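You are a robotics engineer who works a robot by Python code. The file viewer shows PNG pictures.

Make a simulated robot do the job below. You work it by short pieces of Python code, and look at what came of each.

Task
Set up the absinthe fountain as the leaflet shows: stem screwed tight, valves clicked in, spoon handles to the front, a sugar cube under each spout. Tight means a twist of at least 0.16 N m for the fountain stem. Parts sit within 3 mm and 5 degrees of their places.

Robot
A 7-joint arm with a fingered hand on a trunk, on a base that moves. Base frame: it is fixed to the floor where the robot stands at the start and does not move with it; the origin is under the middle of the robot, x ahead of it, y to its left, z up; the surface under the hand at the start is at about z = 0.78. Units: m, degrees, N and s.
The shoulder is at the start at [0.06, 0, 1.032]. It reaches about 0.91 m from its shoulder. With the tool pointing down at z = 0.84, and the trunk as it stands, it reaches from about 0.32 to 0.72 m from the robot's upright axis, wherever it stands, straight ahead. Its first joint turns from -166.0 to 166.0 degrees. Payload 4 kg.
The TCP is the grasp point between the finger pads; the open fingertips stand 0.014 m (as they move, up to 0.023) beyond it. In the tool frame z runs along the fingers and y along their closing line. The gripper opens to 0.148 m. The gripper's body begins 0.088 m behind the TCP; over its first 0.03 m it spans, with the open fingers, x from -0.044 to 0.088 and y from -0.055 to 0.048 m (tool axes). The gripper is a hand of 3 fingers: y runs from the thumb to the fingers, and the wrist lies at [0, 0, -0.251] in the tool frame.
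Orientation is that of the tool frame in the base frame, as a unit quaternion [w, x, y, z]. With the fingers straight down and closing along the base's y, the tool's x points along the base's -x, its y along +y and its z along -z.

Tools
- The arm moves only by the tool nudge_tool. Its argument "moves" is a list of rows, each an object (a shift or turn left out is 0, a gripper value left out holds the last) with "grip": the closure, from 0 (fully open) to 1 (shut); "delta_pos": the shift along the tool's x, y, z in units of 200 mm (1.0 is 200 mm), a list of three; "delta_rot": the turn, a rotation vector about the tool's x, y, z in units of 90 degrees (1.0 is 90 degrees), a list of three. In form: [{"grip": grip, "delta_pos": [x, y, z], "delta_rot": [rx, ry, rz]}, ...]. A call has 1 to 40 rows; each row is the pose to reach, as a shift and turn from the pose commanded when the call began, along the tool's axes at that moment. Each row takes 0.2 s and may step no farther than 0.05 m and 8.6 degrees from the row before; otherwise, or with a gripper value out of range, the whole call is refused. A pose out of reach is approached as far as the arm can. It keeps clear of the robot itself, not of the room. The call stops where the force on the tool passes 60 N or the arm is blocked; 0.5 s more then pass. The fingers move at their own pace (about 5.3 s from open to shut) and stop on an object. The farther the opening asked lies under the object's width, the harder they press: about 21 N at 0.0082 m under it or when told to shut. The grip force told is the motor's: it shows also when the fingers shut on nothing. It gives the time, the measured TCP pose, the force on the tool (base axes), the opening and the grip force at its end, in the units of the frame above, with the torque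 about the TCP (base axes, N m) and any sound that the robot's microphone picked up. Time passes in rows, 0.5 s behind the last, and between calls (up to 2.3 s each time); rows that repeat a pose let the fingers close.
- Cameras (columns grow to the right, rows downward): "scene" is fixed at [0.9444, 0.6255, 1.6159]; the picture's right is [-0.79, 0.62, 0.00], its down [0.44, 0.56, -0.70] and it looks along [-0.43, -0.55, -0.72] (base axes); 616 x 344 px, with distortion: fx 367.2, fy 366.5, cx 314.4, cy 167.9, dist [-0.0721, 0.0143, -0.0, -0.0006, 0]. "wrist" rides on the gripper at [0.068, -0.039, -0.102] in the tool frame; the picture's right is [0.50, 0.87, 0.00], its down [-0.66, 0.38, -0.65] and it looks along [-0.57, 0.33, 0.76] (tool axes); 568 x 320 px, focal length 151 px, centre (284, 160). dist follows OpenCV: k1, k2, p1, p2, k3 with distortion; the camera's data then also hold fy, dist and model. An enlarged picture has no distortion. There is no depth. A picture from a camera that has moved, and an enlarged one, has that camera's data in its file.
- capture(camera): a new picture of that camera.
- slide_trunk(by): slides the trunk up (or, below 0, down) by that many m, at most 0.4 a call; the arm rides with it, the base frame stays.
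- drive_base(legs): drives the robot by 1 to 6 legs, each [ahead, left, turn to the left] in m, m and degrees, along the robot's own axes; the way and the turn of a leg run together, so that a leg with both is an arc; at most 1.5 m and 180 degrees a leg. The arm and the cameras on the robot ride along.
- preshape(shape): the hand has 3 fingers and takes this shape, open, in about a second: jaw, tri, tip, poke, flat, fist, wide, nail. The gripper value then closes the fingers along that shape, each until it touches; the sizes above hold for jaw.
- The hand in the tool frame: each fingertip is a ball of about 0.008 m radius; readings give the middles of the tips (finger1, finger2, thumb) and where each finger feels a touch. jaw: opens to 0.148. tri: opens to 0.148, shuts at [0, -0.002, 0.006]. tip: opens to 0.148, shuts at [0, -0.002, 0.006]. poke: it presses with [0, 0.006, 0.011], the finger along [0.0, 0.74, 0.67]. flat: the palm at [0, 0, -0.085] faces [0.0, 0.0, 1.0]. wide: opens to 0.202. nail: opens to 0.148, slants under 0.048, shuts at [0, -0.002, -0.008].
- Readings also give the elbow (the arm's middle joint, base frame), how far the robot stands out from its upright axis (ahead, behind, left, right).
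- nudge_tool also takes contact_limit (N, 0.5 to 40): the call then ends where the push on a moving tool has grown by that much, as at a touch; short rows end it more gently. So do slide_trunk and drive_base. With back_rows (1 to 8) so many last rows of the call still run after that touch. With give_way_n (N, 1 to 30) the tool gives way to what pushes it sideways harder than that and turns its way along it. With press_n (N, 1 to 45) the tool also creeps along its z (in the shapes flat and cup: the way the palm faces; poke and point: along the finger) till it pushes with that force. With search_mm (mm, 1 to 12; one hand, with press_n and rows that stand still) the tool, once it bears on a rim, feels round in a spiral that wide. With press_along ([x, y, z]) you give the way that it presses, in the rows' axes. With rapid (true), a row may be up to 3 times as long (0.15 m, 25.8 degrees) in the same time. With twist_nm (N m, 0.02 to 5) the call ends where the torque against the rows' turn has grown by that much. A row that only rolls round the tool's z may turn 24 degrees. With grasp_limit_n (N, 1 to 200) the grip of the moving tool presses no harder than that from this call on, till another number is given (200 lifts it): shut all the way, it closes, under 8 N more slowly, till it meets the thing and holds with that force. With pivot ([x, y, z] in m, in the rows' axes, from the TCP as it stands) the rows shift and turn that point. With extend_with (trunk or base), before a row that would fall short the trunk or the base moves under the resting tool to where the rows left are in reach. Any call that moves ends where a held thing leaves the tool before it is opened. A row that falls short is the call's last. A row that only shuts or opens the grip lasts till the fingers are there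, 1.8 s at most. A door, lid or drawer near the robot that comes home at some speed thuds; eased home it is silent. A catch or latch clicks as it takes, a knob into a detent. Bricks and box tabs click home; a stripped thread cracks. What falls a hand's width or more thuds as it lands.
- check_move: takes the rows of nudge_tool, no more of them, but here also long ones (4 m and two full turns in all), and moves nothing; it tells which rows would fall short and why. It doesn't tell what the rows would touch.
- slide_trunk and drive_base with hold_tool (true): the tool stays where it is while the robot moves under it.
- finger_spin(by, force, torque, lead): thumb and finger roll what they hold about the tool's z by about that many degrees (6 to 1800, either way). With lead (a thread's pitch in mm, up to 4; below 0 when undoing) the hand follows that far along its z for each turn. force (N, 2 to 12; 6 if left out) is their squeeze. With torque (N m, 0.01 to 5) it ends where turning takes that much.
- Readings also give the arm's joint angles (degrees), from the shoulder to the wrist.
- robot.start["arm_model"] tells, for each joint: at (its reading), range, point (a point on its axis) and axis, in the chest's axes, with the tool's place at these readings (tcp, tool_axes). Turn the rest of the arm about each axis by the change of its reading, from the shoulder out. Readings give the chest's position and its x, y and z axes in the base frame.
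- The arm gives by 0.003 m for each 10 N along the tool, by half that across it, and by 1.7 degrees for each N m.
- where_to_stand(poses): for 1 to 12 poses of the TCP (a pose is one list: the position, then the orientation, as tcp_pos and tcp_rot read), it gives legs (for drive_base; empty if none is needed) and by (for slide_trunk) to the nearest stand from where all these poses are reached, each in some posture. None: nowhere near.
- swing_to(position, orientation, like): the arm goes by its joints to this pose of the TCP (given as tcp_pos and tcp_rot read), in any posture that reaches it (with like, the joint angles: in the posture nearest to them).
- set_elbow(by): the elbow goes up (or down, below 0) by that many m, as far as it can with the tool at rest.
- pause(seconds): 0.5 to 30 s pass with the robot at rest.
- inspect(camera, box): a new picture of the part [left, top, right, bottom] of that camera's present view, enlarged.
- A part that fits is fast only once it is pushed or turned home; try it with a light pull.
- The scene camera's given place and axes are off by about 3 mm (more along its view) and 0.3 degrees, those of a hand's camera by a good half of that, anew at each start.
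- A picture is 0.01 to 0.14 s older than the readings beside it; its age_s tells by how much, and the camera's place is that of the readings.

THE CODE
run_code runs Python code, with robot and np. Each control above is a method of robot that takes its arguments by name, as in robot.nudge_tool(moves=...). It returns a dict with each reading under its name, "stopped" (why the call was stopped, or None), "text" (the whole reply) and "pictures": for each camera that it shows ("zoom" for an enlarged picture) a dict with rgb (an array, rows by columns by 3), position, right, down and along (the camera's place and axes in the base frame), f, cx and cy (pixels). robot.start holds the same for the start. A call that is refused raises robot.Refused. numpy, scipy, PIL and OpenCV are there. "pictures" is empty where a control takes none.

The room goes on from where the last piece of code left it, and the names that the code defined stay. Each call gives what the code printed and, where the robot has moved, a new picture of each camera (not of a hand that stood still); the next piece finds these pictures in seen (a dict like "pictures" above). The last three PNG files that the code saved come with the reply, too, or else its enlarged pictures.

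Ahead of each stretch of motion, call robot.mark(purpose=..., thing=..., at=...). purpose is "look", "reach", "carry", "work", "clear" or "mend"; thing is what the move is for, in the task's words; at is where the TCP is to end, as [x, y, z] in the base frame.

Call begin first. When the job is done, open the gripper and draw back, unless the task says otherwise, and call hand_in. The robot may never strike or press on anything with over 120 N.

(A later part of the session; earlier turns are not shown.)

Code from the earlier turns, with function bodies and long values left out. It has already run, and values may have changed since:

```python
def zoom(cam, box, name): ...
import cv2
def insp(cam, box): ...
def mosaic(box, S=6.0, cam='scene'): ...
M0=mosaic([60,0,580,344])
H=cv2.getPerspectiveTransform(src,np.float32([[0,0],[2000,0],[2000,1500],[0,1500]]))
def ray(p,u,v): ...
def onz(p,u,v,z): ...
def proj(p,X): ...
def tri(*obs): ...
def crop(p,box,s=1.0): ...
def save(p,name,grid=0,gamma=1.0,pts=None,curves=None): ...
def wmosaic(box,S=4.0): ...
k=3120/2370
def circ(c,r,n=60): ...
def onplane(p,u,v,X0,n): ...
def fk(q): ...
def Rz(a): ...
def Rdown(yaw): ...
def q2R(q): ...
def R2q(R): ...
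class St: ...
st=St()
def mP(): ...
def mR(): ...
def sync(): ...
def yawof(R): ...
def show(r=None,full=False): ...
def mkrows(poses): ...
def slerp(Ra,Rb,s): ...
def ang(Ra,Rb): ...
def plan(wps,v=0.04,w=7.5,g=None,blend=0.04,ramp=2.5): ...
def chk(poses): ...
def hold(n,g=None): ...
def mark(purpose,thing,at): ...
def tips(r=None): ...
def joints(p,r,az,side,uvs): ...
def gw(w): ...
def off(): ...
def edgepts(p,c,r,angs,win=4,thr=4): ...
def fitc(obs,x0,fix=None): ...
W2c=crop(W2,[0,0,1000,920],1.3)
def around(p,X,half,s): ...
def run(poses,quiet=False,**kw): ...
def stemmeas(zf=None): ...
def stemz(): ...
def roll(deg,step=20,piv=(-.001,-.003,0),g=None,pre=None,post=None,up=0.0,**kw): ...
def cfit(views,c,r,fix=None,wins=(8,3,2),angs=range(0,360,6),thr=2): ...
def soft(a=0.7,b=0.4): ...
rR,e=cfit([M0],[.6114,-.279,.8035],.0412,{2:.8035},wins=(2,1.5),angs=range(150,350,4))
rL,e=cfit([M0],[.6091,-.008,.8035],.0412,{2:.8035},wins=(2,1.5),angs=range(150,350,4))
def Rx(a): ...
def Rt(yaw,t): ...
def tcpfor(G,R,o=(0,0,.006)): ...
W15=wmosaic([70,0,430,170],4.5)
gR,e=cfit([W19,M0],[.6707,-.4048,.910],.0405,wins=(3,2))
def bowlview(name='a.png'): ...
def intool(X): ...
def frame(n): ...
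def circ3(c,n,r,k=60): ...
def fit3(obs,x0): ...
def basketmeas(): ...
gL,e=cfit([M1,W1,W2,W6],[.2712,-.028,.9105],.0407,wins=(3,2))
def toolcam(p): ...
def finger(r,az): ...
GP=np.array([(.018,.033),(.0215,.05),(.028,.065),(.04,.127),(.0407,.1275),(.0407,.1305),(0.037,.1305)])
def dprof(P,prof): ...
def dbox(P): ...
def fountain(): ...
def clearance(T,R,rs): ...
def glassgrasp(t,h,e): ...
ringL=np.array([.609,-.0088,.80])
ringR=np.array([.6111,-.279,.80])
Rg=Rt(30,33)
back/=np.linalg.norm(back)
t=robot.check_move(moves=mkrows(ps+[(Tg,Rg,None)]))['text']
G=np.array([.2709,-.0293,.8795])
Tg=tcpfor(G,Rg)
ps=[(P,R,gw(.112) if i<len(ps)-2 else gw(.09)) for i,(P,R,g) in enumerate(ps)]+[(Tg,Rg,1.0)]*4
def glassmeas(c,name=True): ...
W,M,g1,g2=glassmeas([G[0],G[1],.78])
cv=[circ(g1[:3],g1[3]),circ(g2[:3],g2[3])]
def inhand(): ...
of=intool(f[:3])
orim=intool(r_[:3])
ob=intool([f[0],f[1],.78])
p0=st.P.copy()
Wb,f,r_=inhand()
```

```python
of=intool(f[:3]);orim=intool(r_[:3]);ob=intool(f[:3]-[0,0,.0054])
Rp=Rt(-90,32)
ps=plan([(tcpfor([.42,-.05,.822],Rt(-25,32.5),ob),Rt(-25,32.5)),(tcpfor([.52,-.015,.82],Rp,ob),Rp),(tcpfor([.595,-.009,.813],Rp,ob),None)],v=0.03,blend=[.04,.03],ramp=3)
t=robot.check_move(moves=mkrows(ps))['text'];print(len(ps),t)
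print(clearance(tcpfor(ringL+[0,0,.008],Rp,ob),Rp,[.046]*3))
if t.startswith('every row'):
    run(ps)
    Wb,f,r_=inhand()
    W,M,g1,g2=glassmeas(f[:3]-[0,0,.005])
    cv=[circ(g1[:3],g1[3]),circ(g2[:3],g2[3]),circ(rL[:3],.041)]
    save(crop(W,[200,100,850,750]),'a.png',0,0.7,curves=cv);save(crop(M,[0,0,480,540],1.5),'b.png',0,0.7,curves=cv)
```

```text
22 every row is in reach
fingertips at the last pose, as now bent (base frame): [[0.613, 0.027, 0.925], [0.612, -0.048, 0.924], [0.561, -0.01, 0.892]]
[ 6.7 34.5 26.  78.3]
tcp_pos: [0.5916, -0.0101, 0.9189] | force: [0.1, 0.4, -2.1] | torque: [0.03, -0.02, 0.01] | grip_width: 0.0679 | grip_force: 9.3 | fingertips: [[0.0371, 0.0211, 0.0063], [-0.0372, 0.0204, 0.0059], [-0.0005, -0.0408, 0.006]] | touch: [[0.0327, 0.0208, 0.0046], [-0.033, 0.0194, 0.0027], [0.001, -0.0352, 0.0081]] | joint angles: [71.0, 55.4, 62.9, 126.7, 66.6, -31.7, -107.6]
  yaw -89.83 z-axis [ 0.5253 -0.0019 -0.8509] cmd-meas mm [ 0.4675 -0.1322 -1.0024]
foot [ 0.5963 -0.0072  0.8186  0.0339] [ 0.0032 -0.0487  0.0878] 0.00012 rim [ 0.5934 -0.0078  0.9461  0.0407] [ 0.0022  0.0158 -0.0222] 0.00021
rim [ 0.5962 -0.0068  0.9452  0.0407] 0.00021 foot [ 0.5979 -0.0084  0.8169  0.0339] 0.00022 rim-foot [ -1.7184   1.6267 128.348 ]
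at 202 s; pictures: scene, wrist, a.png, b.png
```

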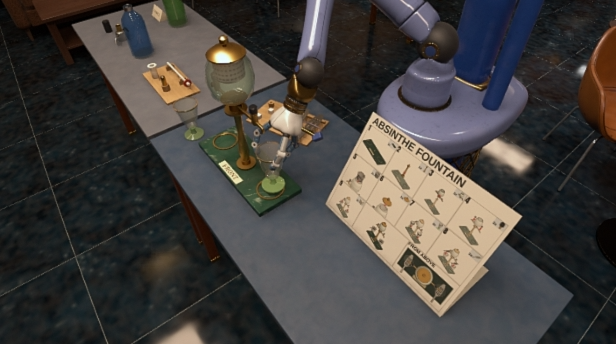

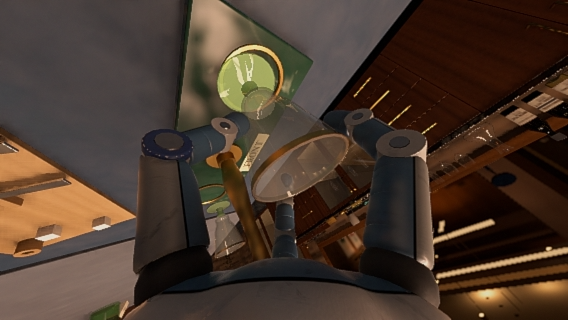

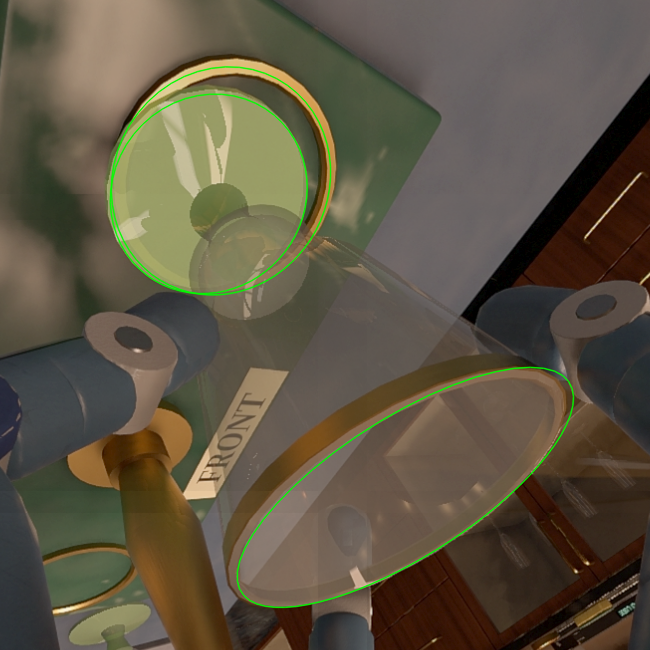

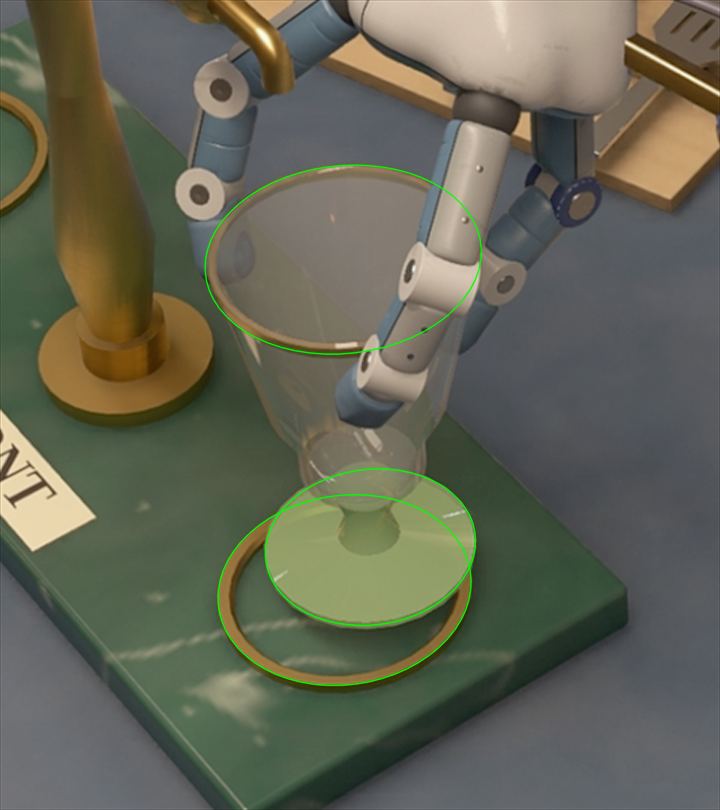

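```python
def alignring(W,rc,angs=range(0,360,4)):
    y,e=cfit([(W,angs)],rc[:3],.0412,{2:.8035,3:.0412},wins=(9,3,2));print('ring in wrist',y,e)
    W=dict(W);W['position']=W['position']+(rc[:3]-y[:3]);return W
y,e=fitc([(crop(W,[200,100,850,750]),[(237,57),(336,165),(300,80),(150,97),(320,228)])],[.609,-.008,.8035,.0412],{2:.8035,3:.0412});print(y,e)
Wc=dict(W);Wc['position']=W['position']+(rL[:3]-y[:3])
g2,e=cfit([Wc,(M,range(-30,200,4))],g2[:3],.0339,{3:.0339},wins=(5,2));print(g2,e)
print(cfit([(M,range(-30,200,4))],g2[:3],.0339,{2:g2[2],3:.0339},wins=(3,2)),cfit([Wc],g2[:3],.0339,{2:g2[2]},wins=(3,2)))
```

```text
[ 0.6103 -0.006   0.8035  0.0412] 9e-05
[ 0.5976 -0.0088  0.8148  0.0339] 0.00014
(array([ 0.5975, -0.0087,  0.8148,  0.0339]), 0.00016) (array([ 0.5976, -0.0089,  0.8148,  0.034 ]), 0.00018)
at 202 s; pictures: none, as the robot has not moved
```

```python
p0=st.P.copy();dv=np.array([.0113,-.0002,0])
mark('carry','glass',p0+dv+[0,0,-.012])
ps=plan([(p0+dv+[0,0,-.0045],None),(p0+dv+[0,0,-.017],None)],v=0.0035,ramp=1,blend=.001)
run(ps,contact_limit=2.5)
def footmeas(c,z=.803):
    u,v=proj(M0,np.array([c[0],c[1],.865]));u=u/6+60;v=v/6;M=mosaic([int(u-40),int(v-45),int(u+40),int(v+45)])
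    f,e=cfit([(M,range(-30,200,4))],[c[0],c[1],z],.0339,{2:z,3:.0339},wins=(3,2))
    r_,e2=cfit([(M,range(140,350,4))],[c[0],c[1],z+.1275],.0406,{2:z+.1275,3:.0406},wins=(5,2))
    print('foot',f,e,'rim',r_,e2)
    save(around(M,[c[0],c[1],.805],100,4),'a.png',0,0.7,curves=[circ(f[:3],f[3])]);return M,f,r_
M,f,r_=footmeas(rL)
W=wmosaic([190,30,310,130],6);save(W,'b.png',0,0.7)
```

```text
tcp_pos: [0.6043, -0.0115, 0.9058] | force: [0.0, 0.0, -1.3] | torque: [0.01, 0.03, 0.0] | grip_width: 0.0676 | grip_force: 8.9 | fingertips: [[0.0372, 0.0233, 0.0057], [-0.0371, 0.022, 0.0063], [0.0011, -0.0405, 0.005]] | touch: [[0.031, 0.0215, 0.0043], [-0.0336, 0.019, 0.0026], [0.0009, -0.0336, 0.0071]] | joint angles: [68.9, 58.3, 61.4, 124.1, 65.0, -32.6, -107.6] | stopped in row 8: the force on the tool changed by as much as was asked; the commanded pose now lies on the row's line, as far along as the tool got
  yaw -89.83 z-axis [ 0.5253 -0.0019 -0.8509] cmd-meas mm [-0.9325  1.0678  0.0377]
foot [ 0.6103 -0.0089  0.803   0.0339] 0.00019 rim [ 0.6076 -0.0099  0.9305  0.0406] 0.00019
at 204 s; pictures: scene, wrist, a.png, b.png
```

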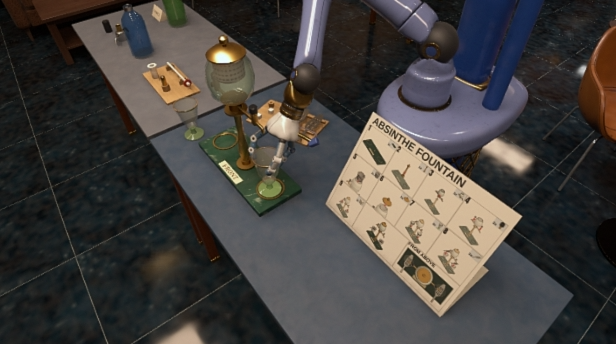

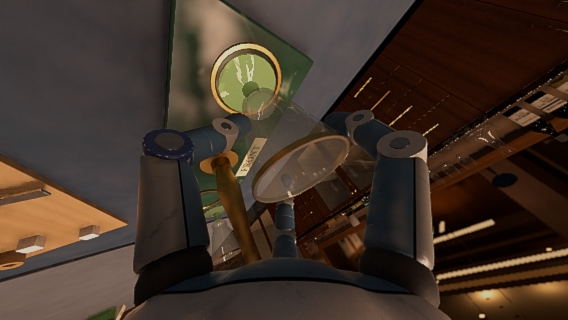

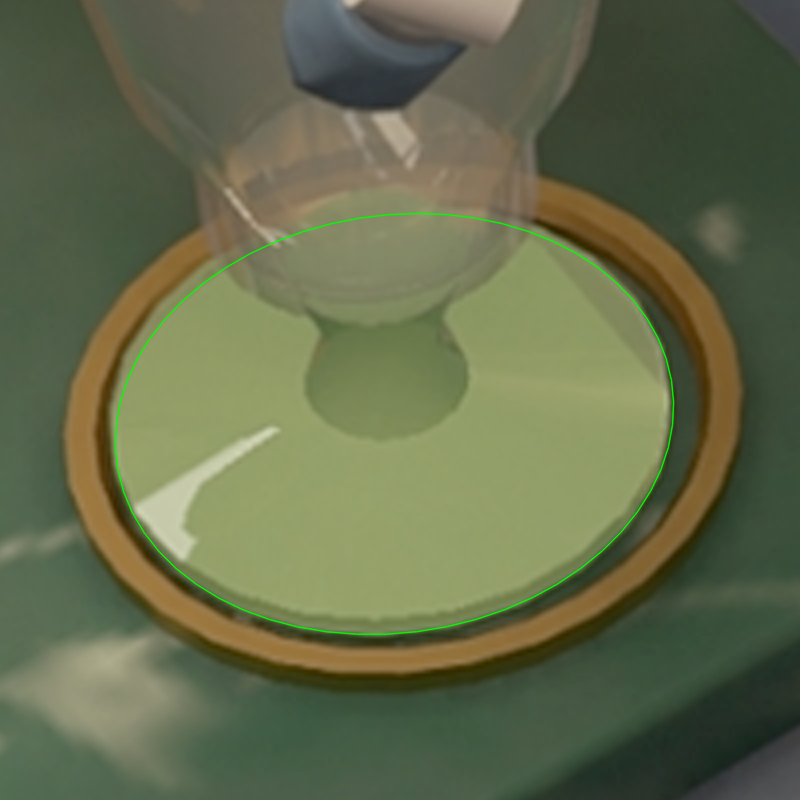

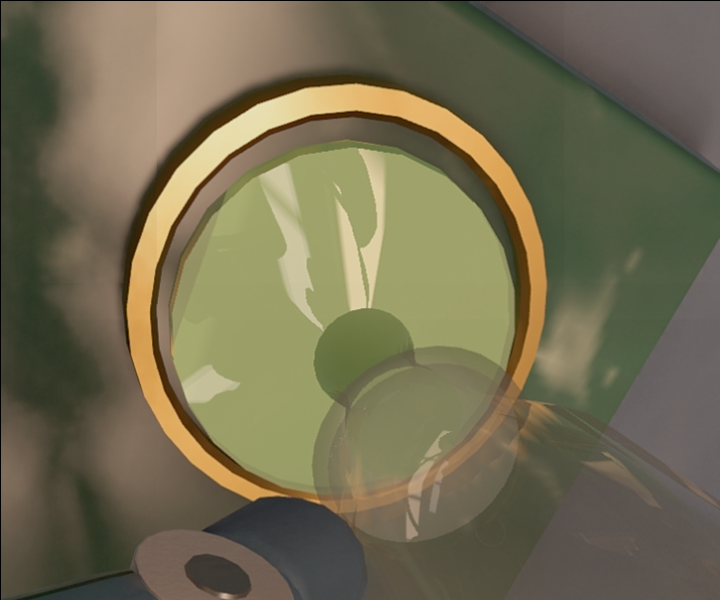

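```python
ri,e=fitc([(W,[(150,315),(525,285),(350,113),(215,163),(470,165),(185,425),(255,482)])],[.609,-.008,.8035,.037],{2:.8035});print(ri,e)
ro,e=fitc([(W,[(127,315),(547,285),(350,83),(205,140),(480,135),(165,435)])],[.609,-.008,.8035,.041],{2:.8035});print(ro,e)
fo_,e=fitc([(W,[(173,325),(514,300),(350,147),(230,192),(470,200),(205,425),(300,486)])],[.609,-.008,.803,.034],{2:.803});print(fo_,e,(fo_-ri)*1000)
W2_=W
Wb,f2,r2=inhand()
```

```text
[ 0.6077 -0.0059  0.8035  0.0371] 6e-05
[ 0.6086 -0.0062  0.8035  0.0417] 7e-05
[ 0.6087 -0.0073  0.803   0.0338] 0.0001 [ 0.9904 -1.3775 -0.5    -3.3424]
foot [ 0.6053 -0.0062  0.81    0.0339] [ 0.0056 -0.0495  0.0821] 0.00016 rim [ 0.6063 -0.0084  0.9331  0.0407] [ 0.003   0.0161 -0.0222] 0.00031
at 204 s; pictures: 780_zoom.png, 781_zoom.png, 782_zoom.png
```

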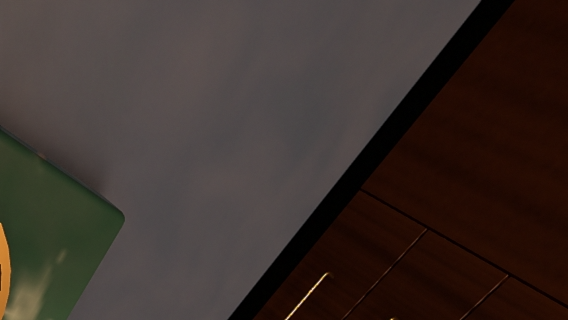

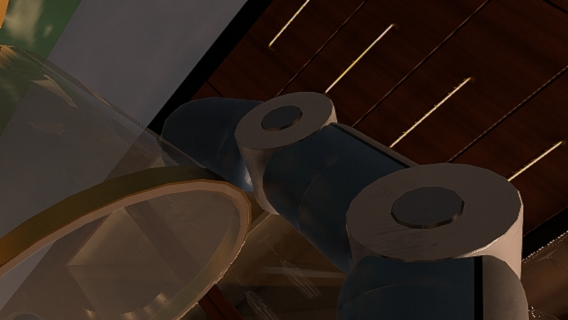

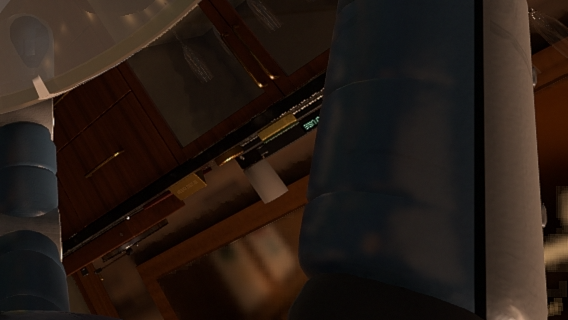

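```python
print([onz(M0,u*k,v*k,0)[:2] for u,v in [(700,1190),(635,1108),(315,605)]])
p0=st.P.copy();dv=np.array([-.0007,.0011,0.0002])
mark('carry','glass',p0+dv)
run([(p0+dv*.5,st.R,None),(p0+dv,st.R,None),(p0+dv+[0,0,-.0008],st.R,None),(p0+dv+[0,0,-.0008],st.R,gw(.112))],quiet=True)
p0=st.P.copy()
ps=plan([(p0+[-.06,0,.04],None),(p0+[-.135,0,.06],None)],v=0.03,blend=.03)
print(np.min([clearance(P,R,[.064]*3) for P,R,g in ps],0),st.r['grip_width'])
mark('clear','glass',ps[-1][0])
run(ps)
M,f,r_=footmeas(rL)
```

```text
[array([ 0.7585, -0.4117]), array([ 0.7676, -0.5499]), array([ 0.7522, -1.6424])]
[15.9 42.7 34.  87.5] 0.109
tcp_pos: [0.4813, -0.0099, 0.9611] | force: [0.5, 0.0, 0.9] | torque: [0.0, 0.03, 0.04] | grip_width: 0.109 | grip_force: 0.0 | fingertips: [[0.055, 0.0324, 0.006], [-0.0564, 0.0328, 0.0072], [-0.0001, -0.0643, 0.0055]] | joint angles: [94.1, 42.4, 75.3, 146.9, 64.6, -25.8, -103.4] | out of reach, approached as far as the arm can: row 7 (row 7: joint 4 at its end (1 is at the shoulder); short by 0.007 m and 0.0 degrees)
  yaw -89.83 z-axis [ 0.5276 -0.0019 -0.8495] cmd-meas mm [-13.6325   0.5678   4.1377]
foot [ 0.6089 -0.0091  0.803   0.0339] 9e-05 rim [ 0.6097 -0.0083  0.9305  0.0406] 0.00017
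at 208 s; pictures: scene, wrist, a.png
```

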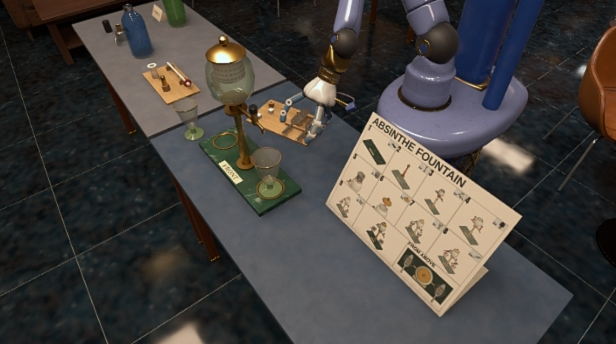

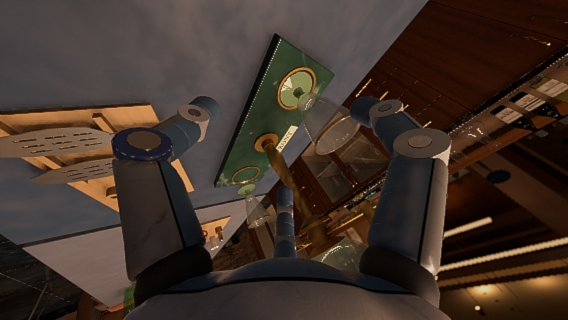

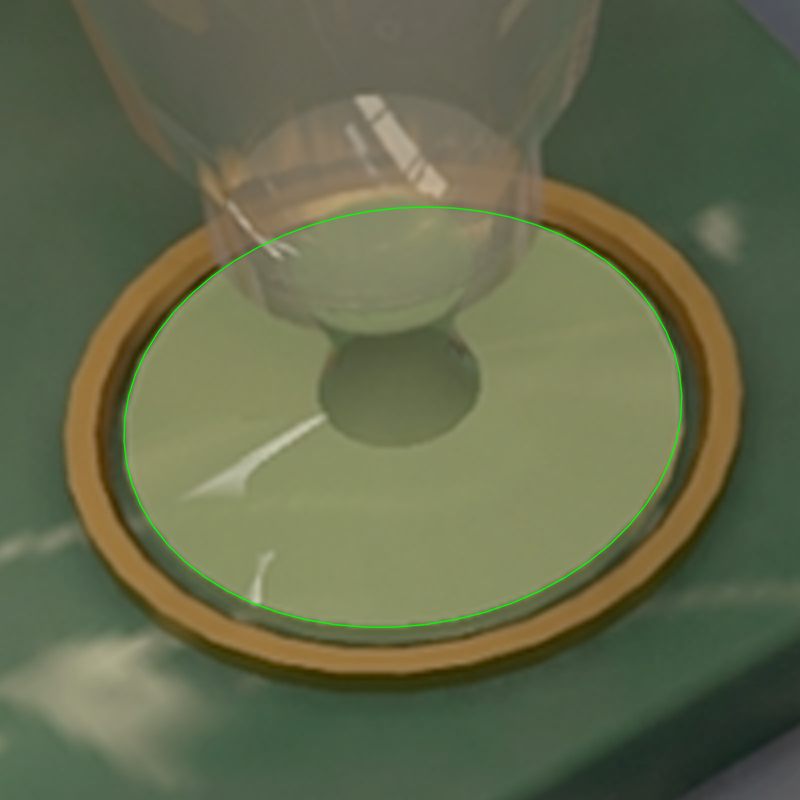

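```python
mark('reach','glass',[.668,-.402,.885])
st.r=robot.drive_base(legs=[[0,-0.11,0]]);st.P=mP();show(full=True)
Rg=Rt(-115,33);G=np.array([.6712,-.4042,.8795]);Tg=tcpfor(G,Rg)
back=-(Rg[:,2]+[0,0,-1]);back/=np.linalg.norm(back)
ps=plan([([.50,-.29,.975],Rt(-105,33)),(Tg+back*.095+[-.02,0,0],Rg),(Tg+back*.07,None)],v=0.035,blend=[.06,.02],ramp=3)
print(np.min([clearance(P,R,[.064]*3) for P,R,g in ps+[(Tg,Rg,None)]],0))
chk(ps+[(Tg,Rg,None)])
```

```text
time_s: 209.4 | tcp_pos: [0.4807, -0.12, 0.962] | tcp_rot: [0.193, 0.68, 0.681, 0.193] | force: [0.7, -0.8, 0.0] | torque: [-0.02, -0.01, 0.03] | grip_width: 0.109 | grip_force: 0.1 | shape: jaw | fingertips: [[0.055, 0.0324, 0.006], [-0.0564, 0.0328, 0.0072], [-0.0001, -0.0643, 0.0055]] | joint angles: [94.2, 42.2, 75.2, 146.7, 65.1, -25.4, -103.8] | elbow: [0.138, -0.2386, 1.3979] | trunk travel left (down, up): [-0.588, 0.002] | robot x, y, heading: [0.0573, -0.0006, -0.2] | stands out: [0.464, 0.345, 0.331, 0.316] | chest position: [0.0597, 0.0002, 1.1516] | chest axes: [[1.0, 0.0001, 0.0], [-0.0001, 1.0, 0.0004], [0.0, -0.0004, 1.0]]
  yaw -89.92 z-axis [ 0.525   0.0004 -0.8511] cmd-meas mm [0. 0. 0.]
[-5.   4.  73.9 74.1]
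15 rows: every row is in reach
fingertips at the last pose, as now bent (base frame): [[0.718, -0.366, 0.896], [0.672, -0.466, 0.896], [0.622, -0.382, 0.844]]
at 209 s; pictures: scene, wrist
```

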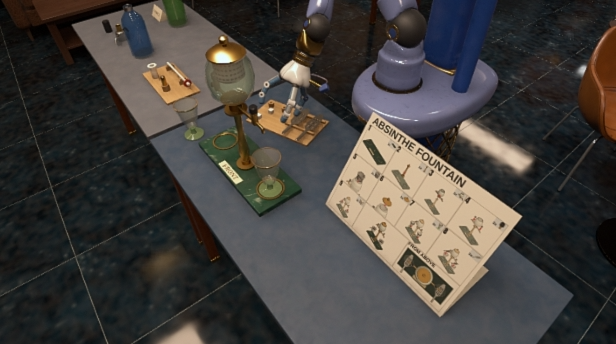

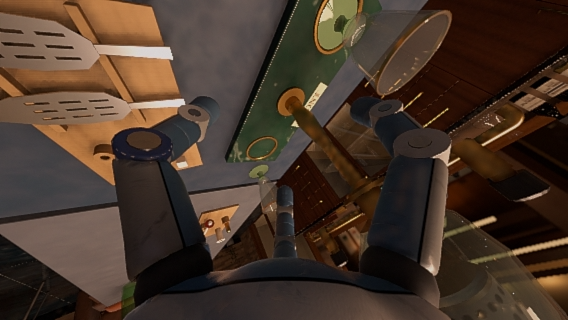

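```python
W29=wmosaic([0,0,210,150],5)
Rg=Rt(-85,33);Tg=tcpfor(G,Rg)
back=-(Rg[:,2]+[0,0,-1]);back/=np.linalg.norm(back)
ps=plan([([.50,-.395,.975],Rg),(Tg+back*.095+[-.02,0,0],Rg),(Tg+back*.07,None)],v=0.035,blend=[.07,.02],ramp=3)
cl=np.min([clearance(P,R,[.064]*3) for P,R,g in ps+[(Tg,Rg,None)]],0);print(cl)
def glassclear(ps,c,r):
    m=1
    for P,R,g in ps:
        for az in (30,150,270):
            S,rad=finger(r,az);m=min(m,(dprof(P+S@R.T-c,GP)-rad).min())
    return round(m*1000,1)
gc=glassclear(ps,np.array([G[0],G[1],.78]),.064);print(gc)
t=robot.check_move(moves=mkrows(ps+[(Tg,Rg,None)]))['text'];print(len(ps),t)
if t.startswith('every row') and cl.min()>15 and gc>4:
    mark('reach','glass',Tg)
    run(ps)
    W28=wmosaic([130,0,440,220],3.5);M15=mosaic([150,60,230,150])
    g1,e=cfit([W28],gR[:3],.0407,{3:.0407},wins=(8,3,2));print(g1,e)
    g2,e=cfit([W28,M15],gR[:3],.0407,wins=(5,2));print(g2,e)
    save(crop(W28,[200,50,900,650]),'a.png',0,0.7,curves=[circ(gR[:3],gR[3])]);save(M15,'b.png',0,0.7,curves=[circ(gR[:3],gR[3])],pts=tips())
```

```text
[ 64.7  50.8  73.7 126.3]
24.9
15 every row is in reach
fingertips at the last pose, as now bent (base frame): [[0.693, -0.347, 0.896], [0.703, -0.458, 0.896], [0.617, -0.409, 0.844]]
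tcp_pos: [0.6481, -0.4074, 0.9514] | force: [-0.2, -0.5, 0.0] | torque: [-0.02, 0.0, -0.03] | grip_width: 0.1091 | grip_force: 0.0 | fingertips: [[0.055, 0.0324, 0.006], [-0.0564, 0.0328, 0.0072], [-0.0001, -0.0643, 0.0055]] | joint angles: [51.5, 53.8, 7.7, 72.7, 33.1, 37.9, -76.7]
  yaw -85.01 z-axis [ 0.5421  0.0494 -0.8389] cmd-meas mm [0.0392 1.1824 0.2494]
[ 0.672  -0.4019  0.9098  0.0407] 0.00011
[ 0.6711 -0.4043  0.9102  0.0404] 0.00015
at 214 s; pictures: scene, wrist, a.png, b.png
```

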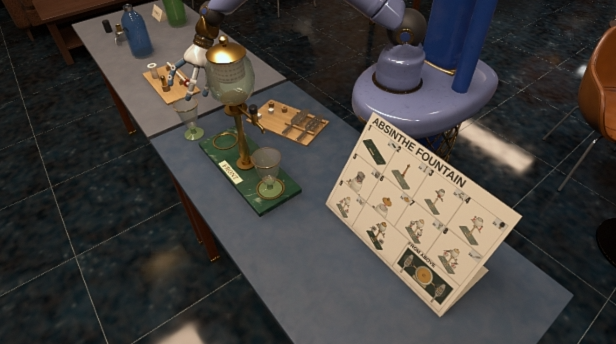

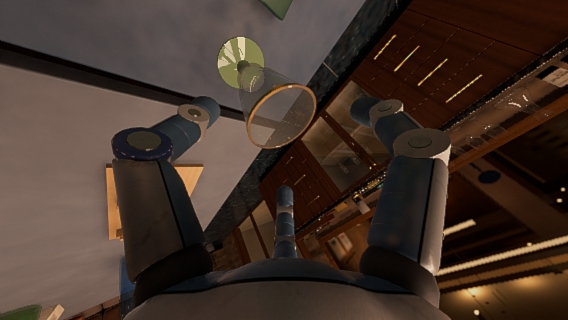

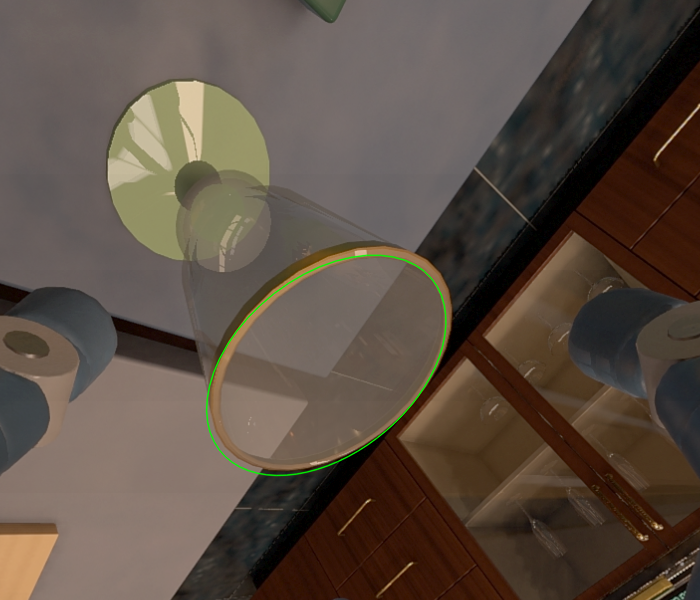

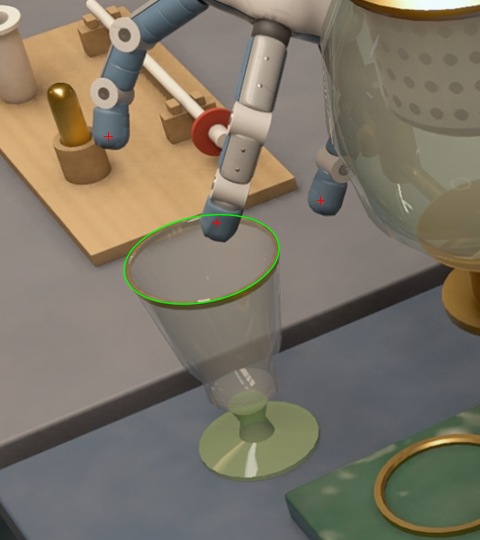

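```python
soft(.6,.3)
Rg=Rt(-85,34);G=np.array([.6714,-.4036,.8795]);Tg=tcpfor(G,Rg)
mark('reach','glass',Tg)
ps=plan([(Tg,Rg)],v=0.018)
ps=[(P,R,gw(.112) if i<len(ps)-2 else gw(.09)) for i,(P,R,g) in enumerate(ps)]+[(Tg,Rg,1.0)]*4
run(ps,grasp_limit_n=8)
assert len(st.r['touch'])==3 and all(t is not None for t in st.r['touch']) and .06<st.r['grip_width']<.075
ob=st.R.T@(np.array([G[0],G[1],.78])-st.P)+[0,.003,.002]
Rp=Rt(-65,32.3)
ps=plan([(st.P+[0,0,.04],None),(tcpfor([.60,-.36,.82],Rp,ob),Rp),(tcpfor([.601,-.285,.812],Rp,ob),None)],v=0.025,blend=[.015,.03],ramp=3)
cl=np.min([clearance(P,R,[.046]*3) for P,R,g in ps],0);print(cl,clearance(tcpfor(ringR+[0,0,.008],Rp,ob),Rp,[.046]*3))
print([np.round(P+R@ob,3) for P,R,g in ps[:7]])
t=robot.check_move(moves=mkrows(ps))['text'];print(len(ps),t)
if t.startswith('every row') and cl.min()>8:
    mark('carry','glass',tcpfor(ringR,Rp,ob))
    run(ps,grasp_limit_n=9)
    W,M,g1,g2=glassmeas(mP()+mR()@ob)
    cv=[circ(g1[:3],g1[3]),circ(g2[:3],g2[3]),circ(rR[:3],.041)]
    Wz=wmosaic([190,30,310,130],6)
    save(Wz,'a.png',50,0.7,curves=cv);save(crop(M,[0,0,480,540],1.3),'b.png',0,0.7,curves=cv)
```

```text
tcp_pos: [0.667, -0.4039, 0.8844] | force: [0.8, 0.6, -0.2] | mean force: [0.03, 0.37, -0.17] | torque: [-0.01, 0.08, -0.02] | grip_width: 0.0688 | grip_force: 7.8 | fingertips: [[0.0368, 0.0208, 0.0055], [-0.0383, 0.021, 0.0061], [-0.0001, -0.0403, 0.0044]] | touch: [[0.0325, 0.0205, 0.0042], [-0.0327, 0.0194, 0.004], [-0.0012, -0.0352, 0.0078]] | joint angles: [51.2, 62.8, 10.2, 68.6, 34.0, 32.4, -79.7]
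  yaw -84.92 z-axis [ 0.5533  0.0489 -0.8316] cmd-meas mm [1.0576 0.0076 0.0742]
[18.  38.4 45.5 89.3] [ 9.  37.4 37.8 80.6]
[array([ 0.675, -0.403,  0.784]), array([ 0.675, -0.403,  0.796]), array([ 0.673, -0.402,  0.815]), array([ 0.653, -0.39 ,  0.82 ]), array([ 0.632, -0.378,  0.82 ]), array([ 0.612, -0.364,  0.82 ]), array([ 0.602, -0.343,  0.818])]
11 every row is in reach
fingertips at the last pose, as now bent (base frame): [[0.6, -0.244, 0.923], [0.632, -0.312, 0.923], [0.568, -0.3, 0.89]]
tcp_pos: [0.598, -0.2867, 0.9159] | force: [0.0, 0.1, -2.1] | torque: [0.0, -0.02, -0.03] | grip_width: 0.0684 | grip_force: 8.8 | fingertips: [[0.0378, 0.0197, 0.0059], [-0.0383, 0.021, 0.0061], [0.0002, -0.0404, 0.0047]] | touch: [[0.0324, 0.0206, 0.0041], [-0.0316, 0.0202, 0.0039], [-0.0018, -0.0347, 0.0072]] | joint angles: [57.4, 47.5, 18.6, 96.1, 33.9, 31.3, -99.4]
  yaw -64.83 z-axis [ 0.4835  0.2276 -0.8452] cmd-meas mm [-0.4973  0.0692  0.7152]
rim [ 0.5998 -0.2846  0.9437  0.0407] 0.00022 foot [ 0.5999 -0.2841  0.8156  0.0339] 0.00021 rim-foot [ -0.0367  -0.4497 128.0486]
at 220 s; pictures: scene, wrist, a.png, b.png
```

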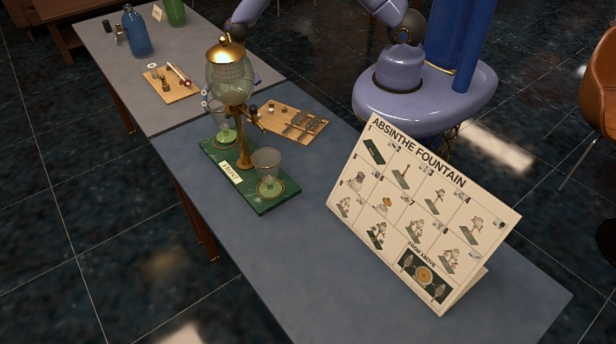

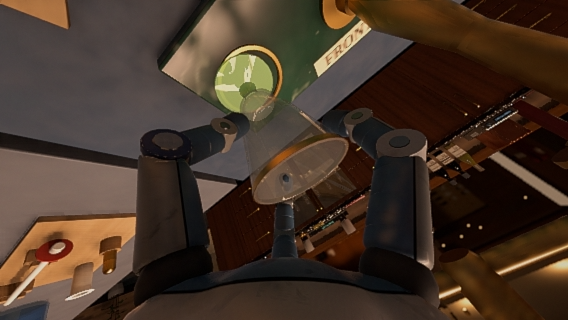

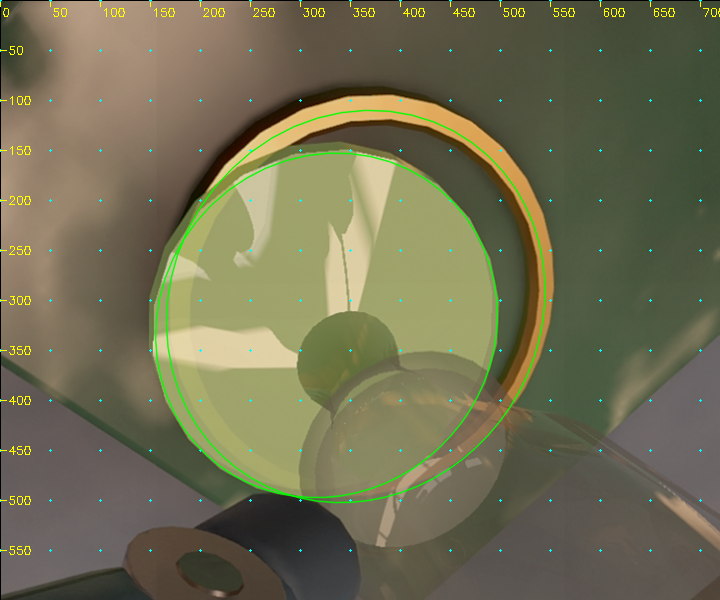

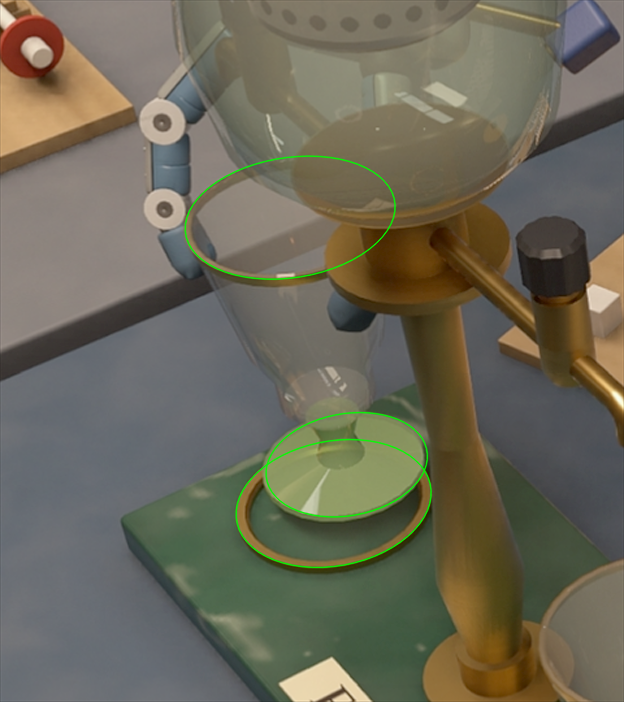

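```python
y,e=fitc([(Wz,[(380,94),(553,285),(490,137),(260,132),(535,355),(440,105)])],[.611,-.279,.8035,.0412],{2:.8035,3:.0412});print(y,e)
Wc=dict(Wz);Wc['position']=Wz['position']+(rR[:3]-y[:3])
g2,e=fitc([(Wc,[(340,150),(497,310),(155,330),(440,187),(210,205),(200,440),(310,494)]*5),(M,edgepts(M,g2[:3],.0339,list(range(-50,0,4))+list(range(140,200,4))+list(range(200,310,4)),win=2))],g2,{3:.0339});print(g2,e)
dv=np.array([rR[0]-g2[0],rR[1]-g2[1],0]);print(dv)
assert np.linalg.norm(dv)<.02
dv[0]-=.0005
p0=st.P.copy();h=g2[2]-.803
mark('carry','glass',p0+dv+[0,0,-h])
ps=plan([(p0+dv+[0,0,-(h-.007)],None),(p0+dv+[0,0,-h-.005],None)],v=0.0035,ramp=1,blend=.001)
run(ps,contact_limit=2.5)
M,f,r_=footmeas(rR)
Wz=wmosaic([190,30,310,130],6);save(Wz,'b.png',50,0.7)
```

```text
[ 0.6103 -0.2768  0.8035  0.0412] 0.0001
[ 0.6008 -0.2862  0.815   0.0339] 0.0001
[0.0104 0.0069 0.    ]
tcp_pos: [0.6075, -0.2784, 0.9036] | force: [-0.4, 0.6, -1.5] | torque: [0.0, 0.01, 0.0] | grip_width: 0.0685 | grip_force: 9.5 | fingertips: [[0.0369, 0.0218, 0.0055], [-0.0385, 0.0218, 0.0065], [0.0004, -0.039, 0.0046]] | touch: [[0.0316, 0.0209, 0.0039], [-0.0336, 0.0208, 0.0043], [-0.0011, -0.0341, 0.0068]] | joint angles: [56.2, 49.5, 18.8, 95.2, 33.9, 29.8, -99.0] | stopped in row 9: the force on the tool changed by as much as was asked; the commanded pose now lies on the row's line, as far along as the tool got
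  yaw -64.90 z-axis [ 0.4834  0.2301 -0.8446] cmd-meas mm [-0.1348 -1.2943 -0.0022]
foot [ 0.6108 -0.2792  0.803   0.0339] 0.00016 rim [ 0.6106 -0.2787  0.9305  0.0406] 0.00016
at 223 s; pictures: scene, wrist, a.png, b.png
```

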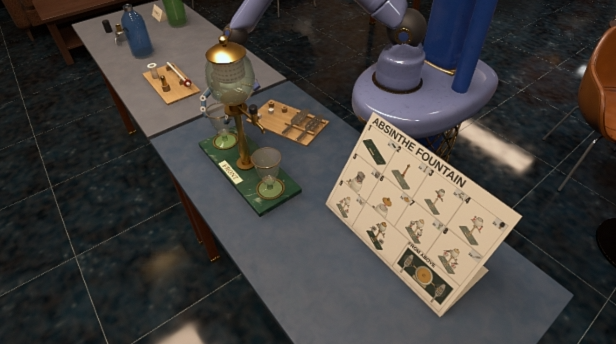

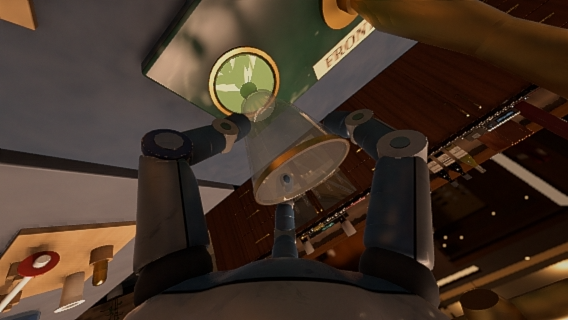

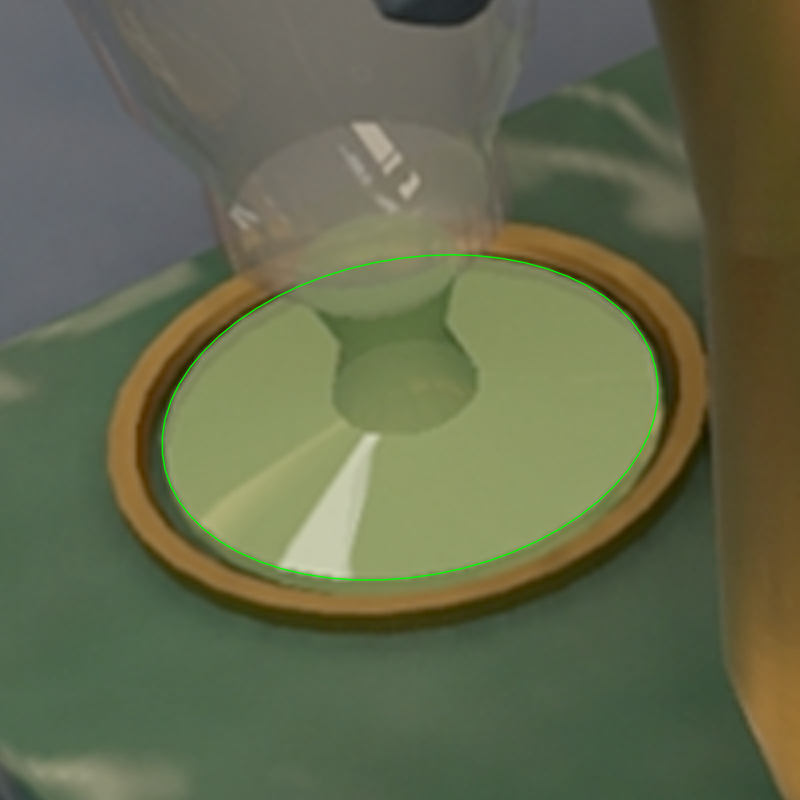

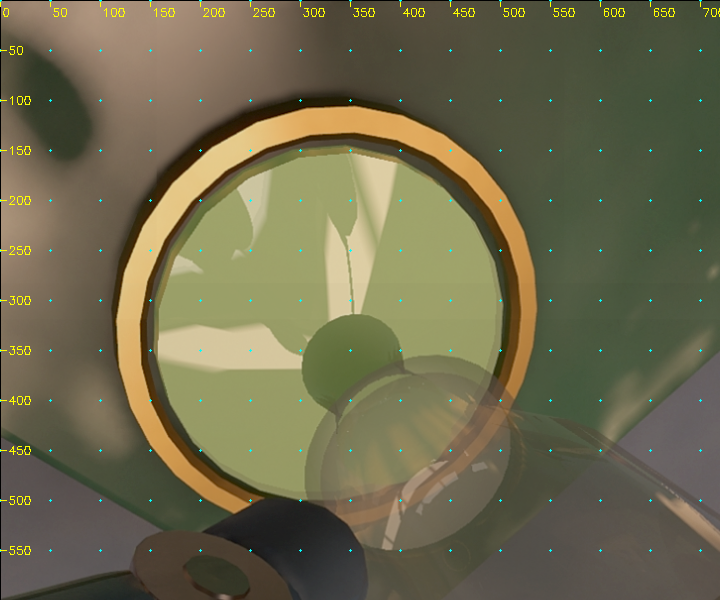

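```python
save(W29,'a.png',100,0.8)
S0=crop(M0,[1300,630,1630,870],3.6);save(S0,'b.png',100,0.7)
Lc=cv2.warpPerspective(M0['rgb'],np.array([[3,0,-3*1260],[0,3,-3*1100],[0,0,1.]])@H,(2010,1070),flags=cv2.INTER_CUBIC)
LC=dict(rgb=np.hstack([Lc[:,:640],Lc[:,1370:]]));save(LC,'c.png',100,0.8)
```

```text
at 223 s; pictures: a.png, b.png, c.png
```

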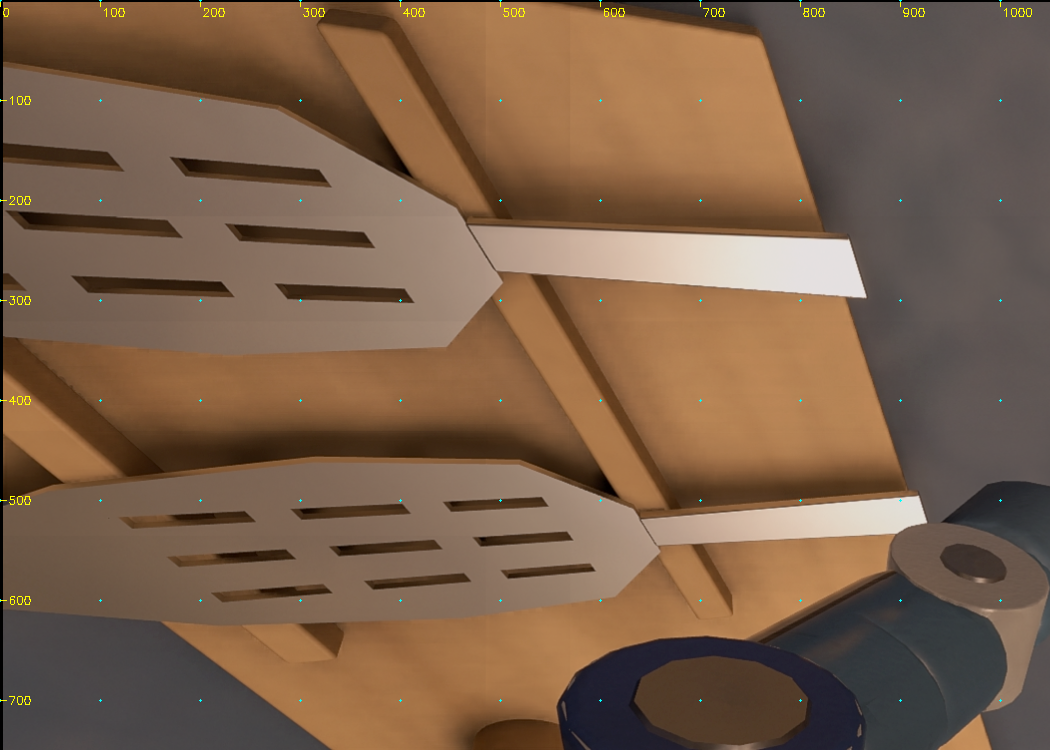

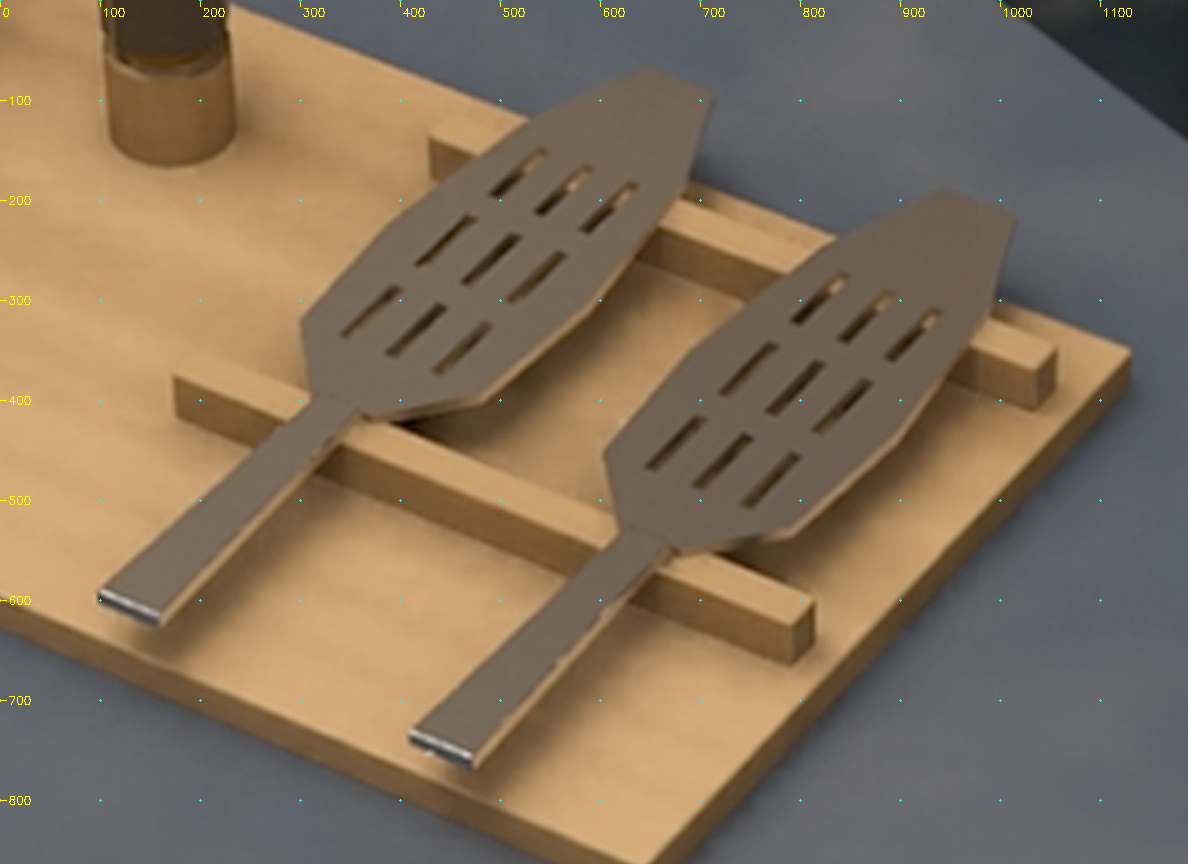

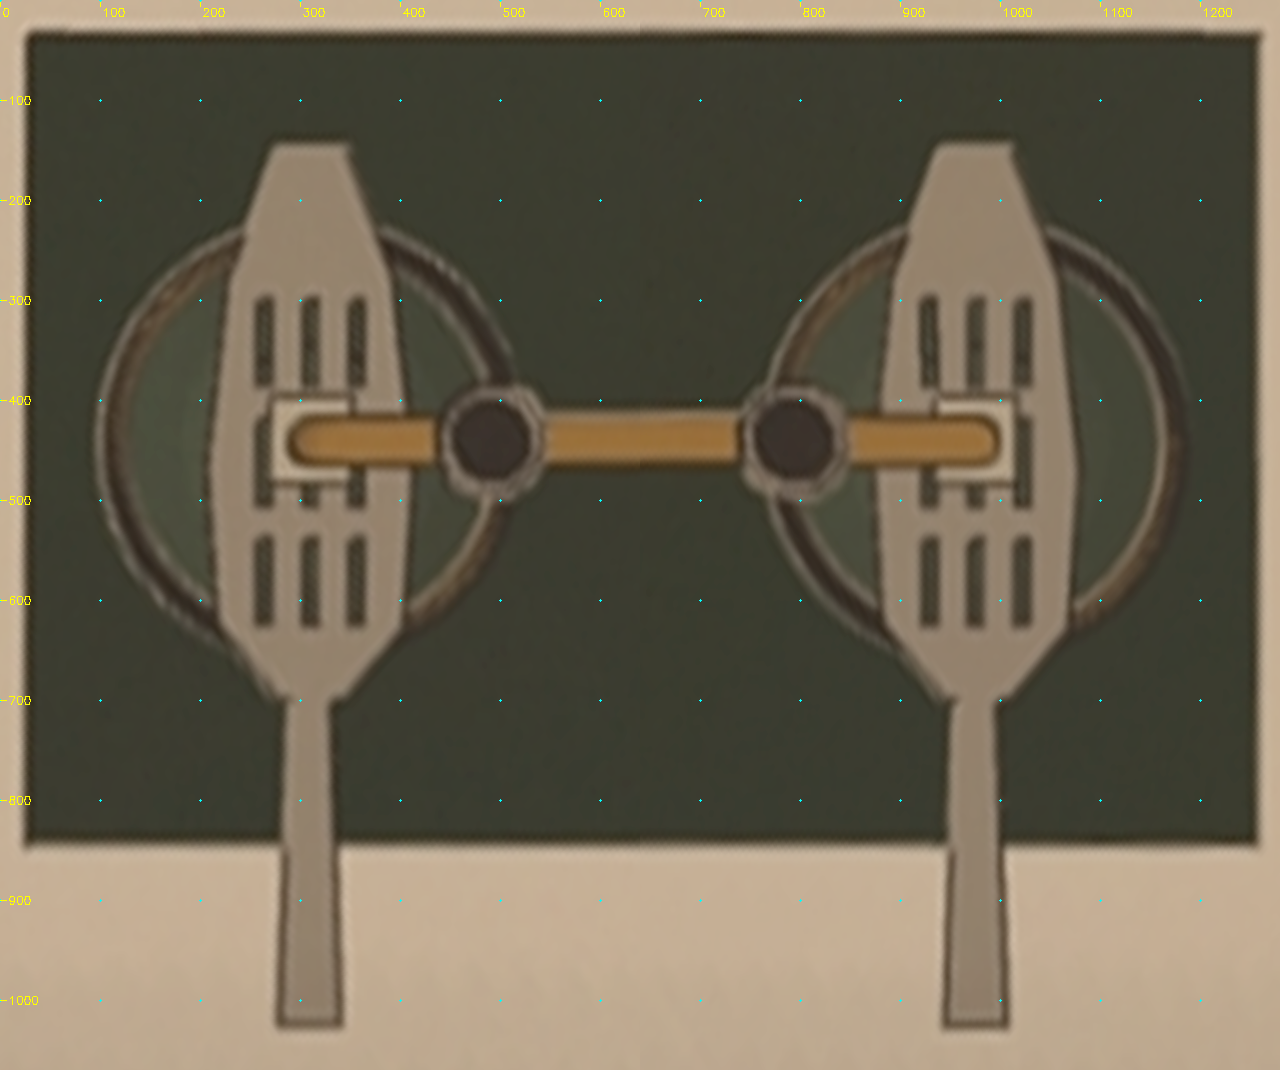

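```python
Q=dict(
 s2_endL=((S0,473,750),(W29,849,239),(W2c,667,534)),
 s2_endR=((S0,412,730),(W29,867,297),(W2c,647,531)),
 s2_rootL=((S0,668,548),(W29,467,225)),
 s2_rootR=((S0,626,531),(W29,498,270)),
 s1_endL=((S0,160,611),(W29,920,495),(W2c,561,512)),
 s1_rootL=((S0,358,412),(W29,641,519)),
 s1_rootR=((S0,316,397),(W29,658,545)),
 s1_tipL=((S0,713,92),(W15,571,518),(W2c,557,141)),
 s1_tipR=((S0,646,68),(W15,634,541),(W2c,524,134)),
 s2_tipL=((S0,1015,215),(W15,244,385),(W2c,694,178)),
 s2_tipR=((S0,945,188),(W15,330,417),(W2c,663,172)),
 s1_slot=((S0,493,259),(W15,658,283),(W29,386,547)),
 s2_slot=((S0,795,388),(W29,95,224)),
 rail=((S0,796,626),(W29,385,31)),
 railb=((S0,794,664),(W29,392,18)),
)
SP={}
for n,o in Q.items():
    SP[n],e=tri(*o);print(n,SP[n],e,onz(*o[0],.8005))
```

```text
s2_endL [ 0.4158 -0.1302  0.8011] [0.0013, 0.0024, 0.0015] [ 0.4146 -0.1325  0.8005]
s2_endR [ 0.42   -0.141   0.8003] [0.0011, 0.0022, 0.0014] [ 0.4193 -0.1422  0.8005]
s2_rootL [ 0.3617 -0.1507  0.8014] [0.0008, 0.0008] [ 0.3615 -0.1523  0.8005]
s2_rootR [ 0.3648 -0.1573  0.802 ] [0.001, 0.001] [ 0.3642 -0.1597  0.8005]
s1_endL [ 0.4349 -0.1881  0.8004] [0.0013, 0.0023, 0.0013] [ 0.4338 -0.1897  0.8005]
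s1_rootL [ 0.3807 -0.2087  0.8013] [0.0007, 0.0007] [ 0.3802 -0.2104  0.8005]
s1_rootR [ 0.3833 -0.2164  0.8006] [0.001, 0.001] [ 0.3833 -0.2178  0.8005]
s1_tipL [ 0.2817 -0.2424  0.7996] [0.0009, 0.0013, 0.001] [ 0.2826 -0.2425  0.8005]
s1_tipR [ 0.2864 -0.2557  0.799 ] [0.0005, 0.0011, 0.0008] [ 0.2874 -0.2549  0.8005]
s2_tipL [ 0.2632 -0.1843  0.8002] [0.0007, 0.0015, 0.0014] [ 0.2638 -0.1846  0.8005]
s2_tipR [ 0.268  -0.1973  0.8001] [0.0005, 0.0014, 0.0012] [ 0.2683 -0.1975  0.8005]
s1_slot [ 0.34   -0.2276  0.8005] [0.001, 0.0009, 0.0011] [ 0.3391 -0.229   0.8005]
s2_slot [ 0.322  -0.1682  0.803 ] [0.001, 0.001] [ 0.3207 -0.1714  0.8005]
rail [ 0.3568 -0.1242  0.8005] [0.0006, 0.0006] [ 0.3572 -0.1247  0.8005]
railb [ 0.3567 -0.1246  0.7923] [0.0008, 0.0008] [ 0.3631 -0.1177  0.8005]
at 223 s; pictures: none, as the robot has not moved
```

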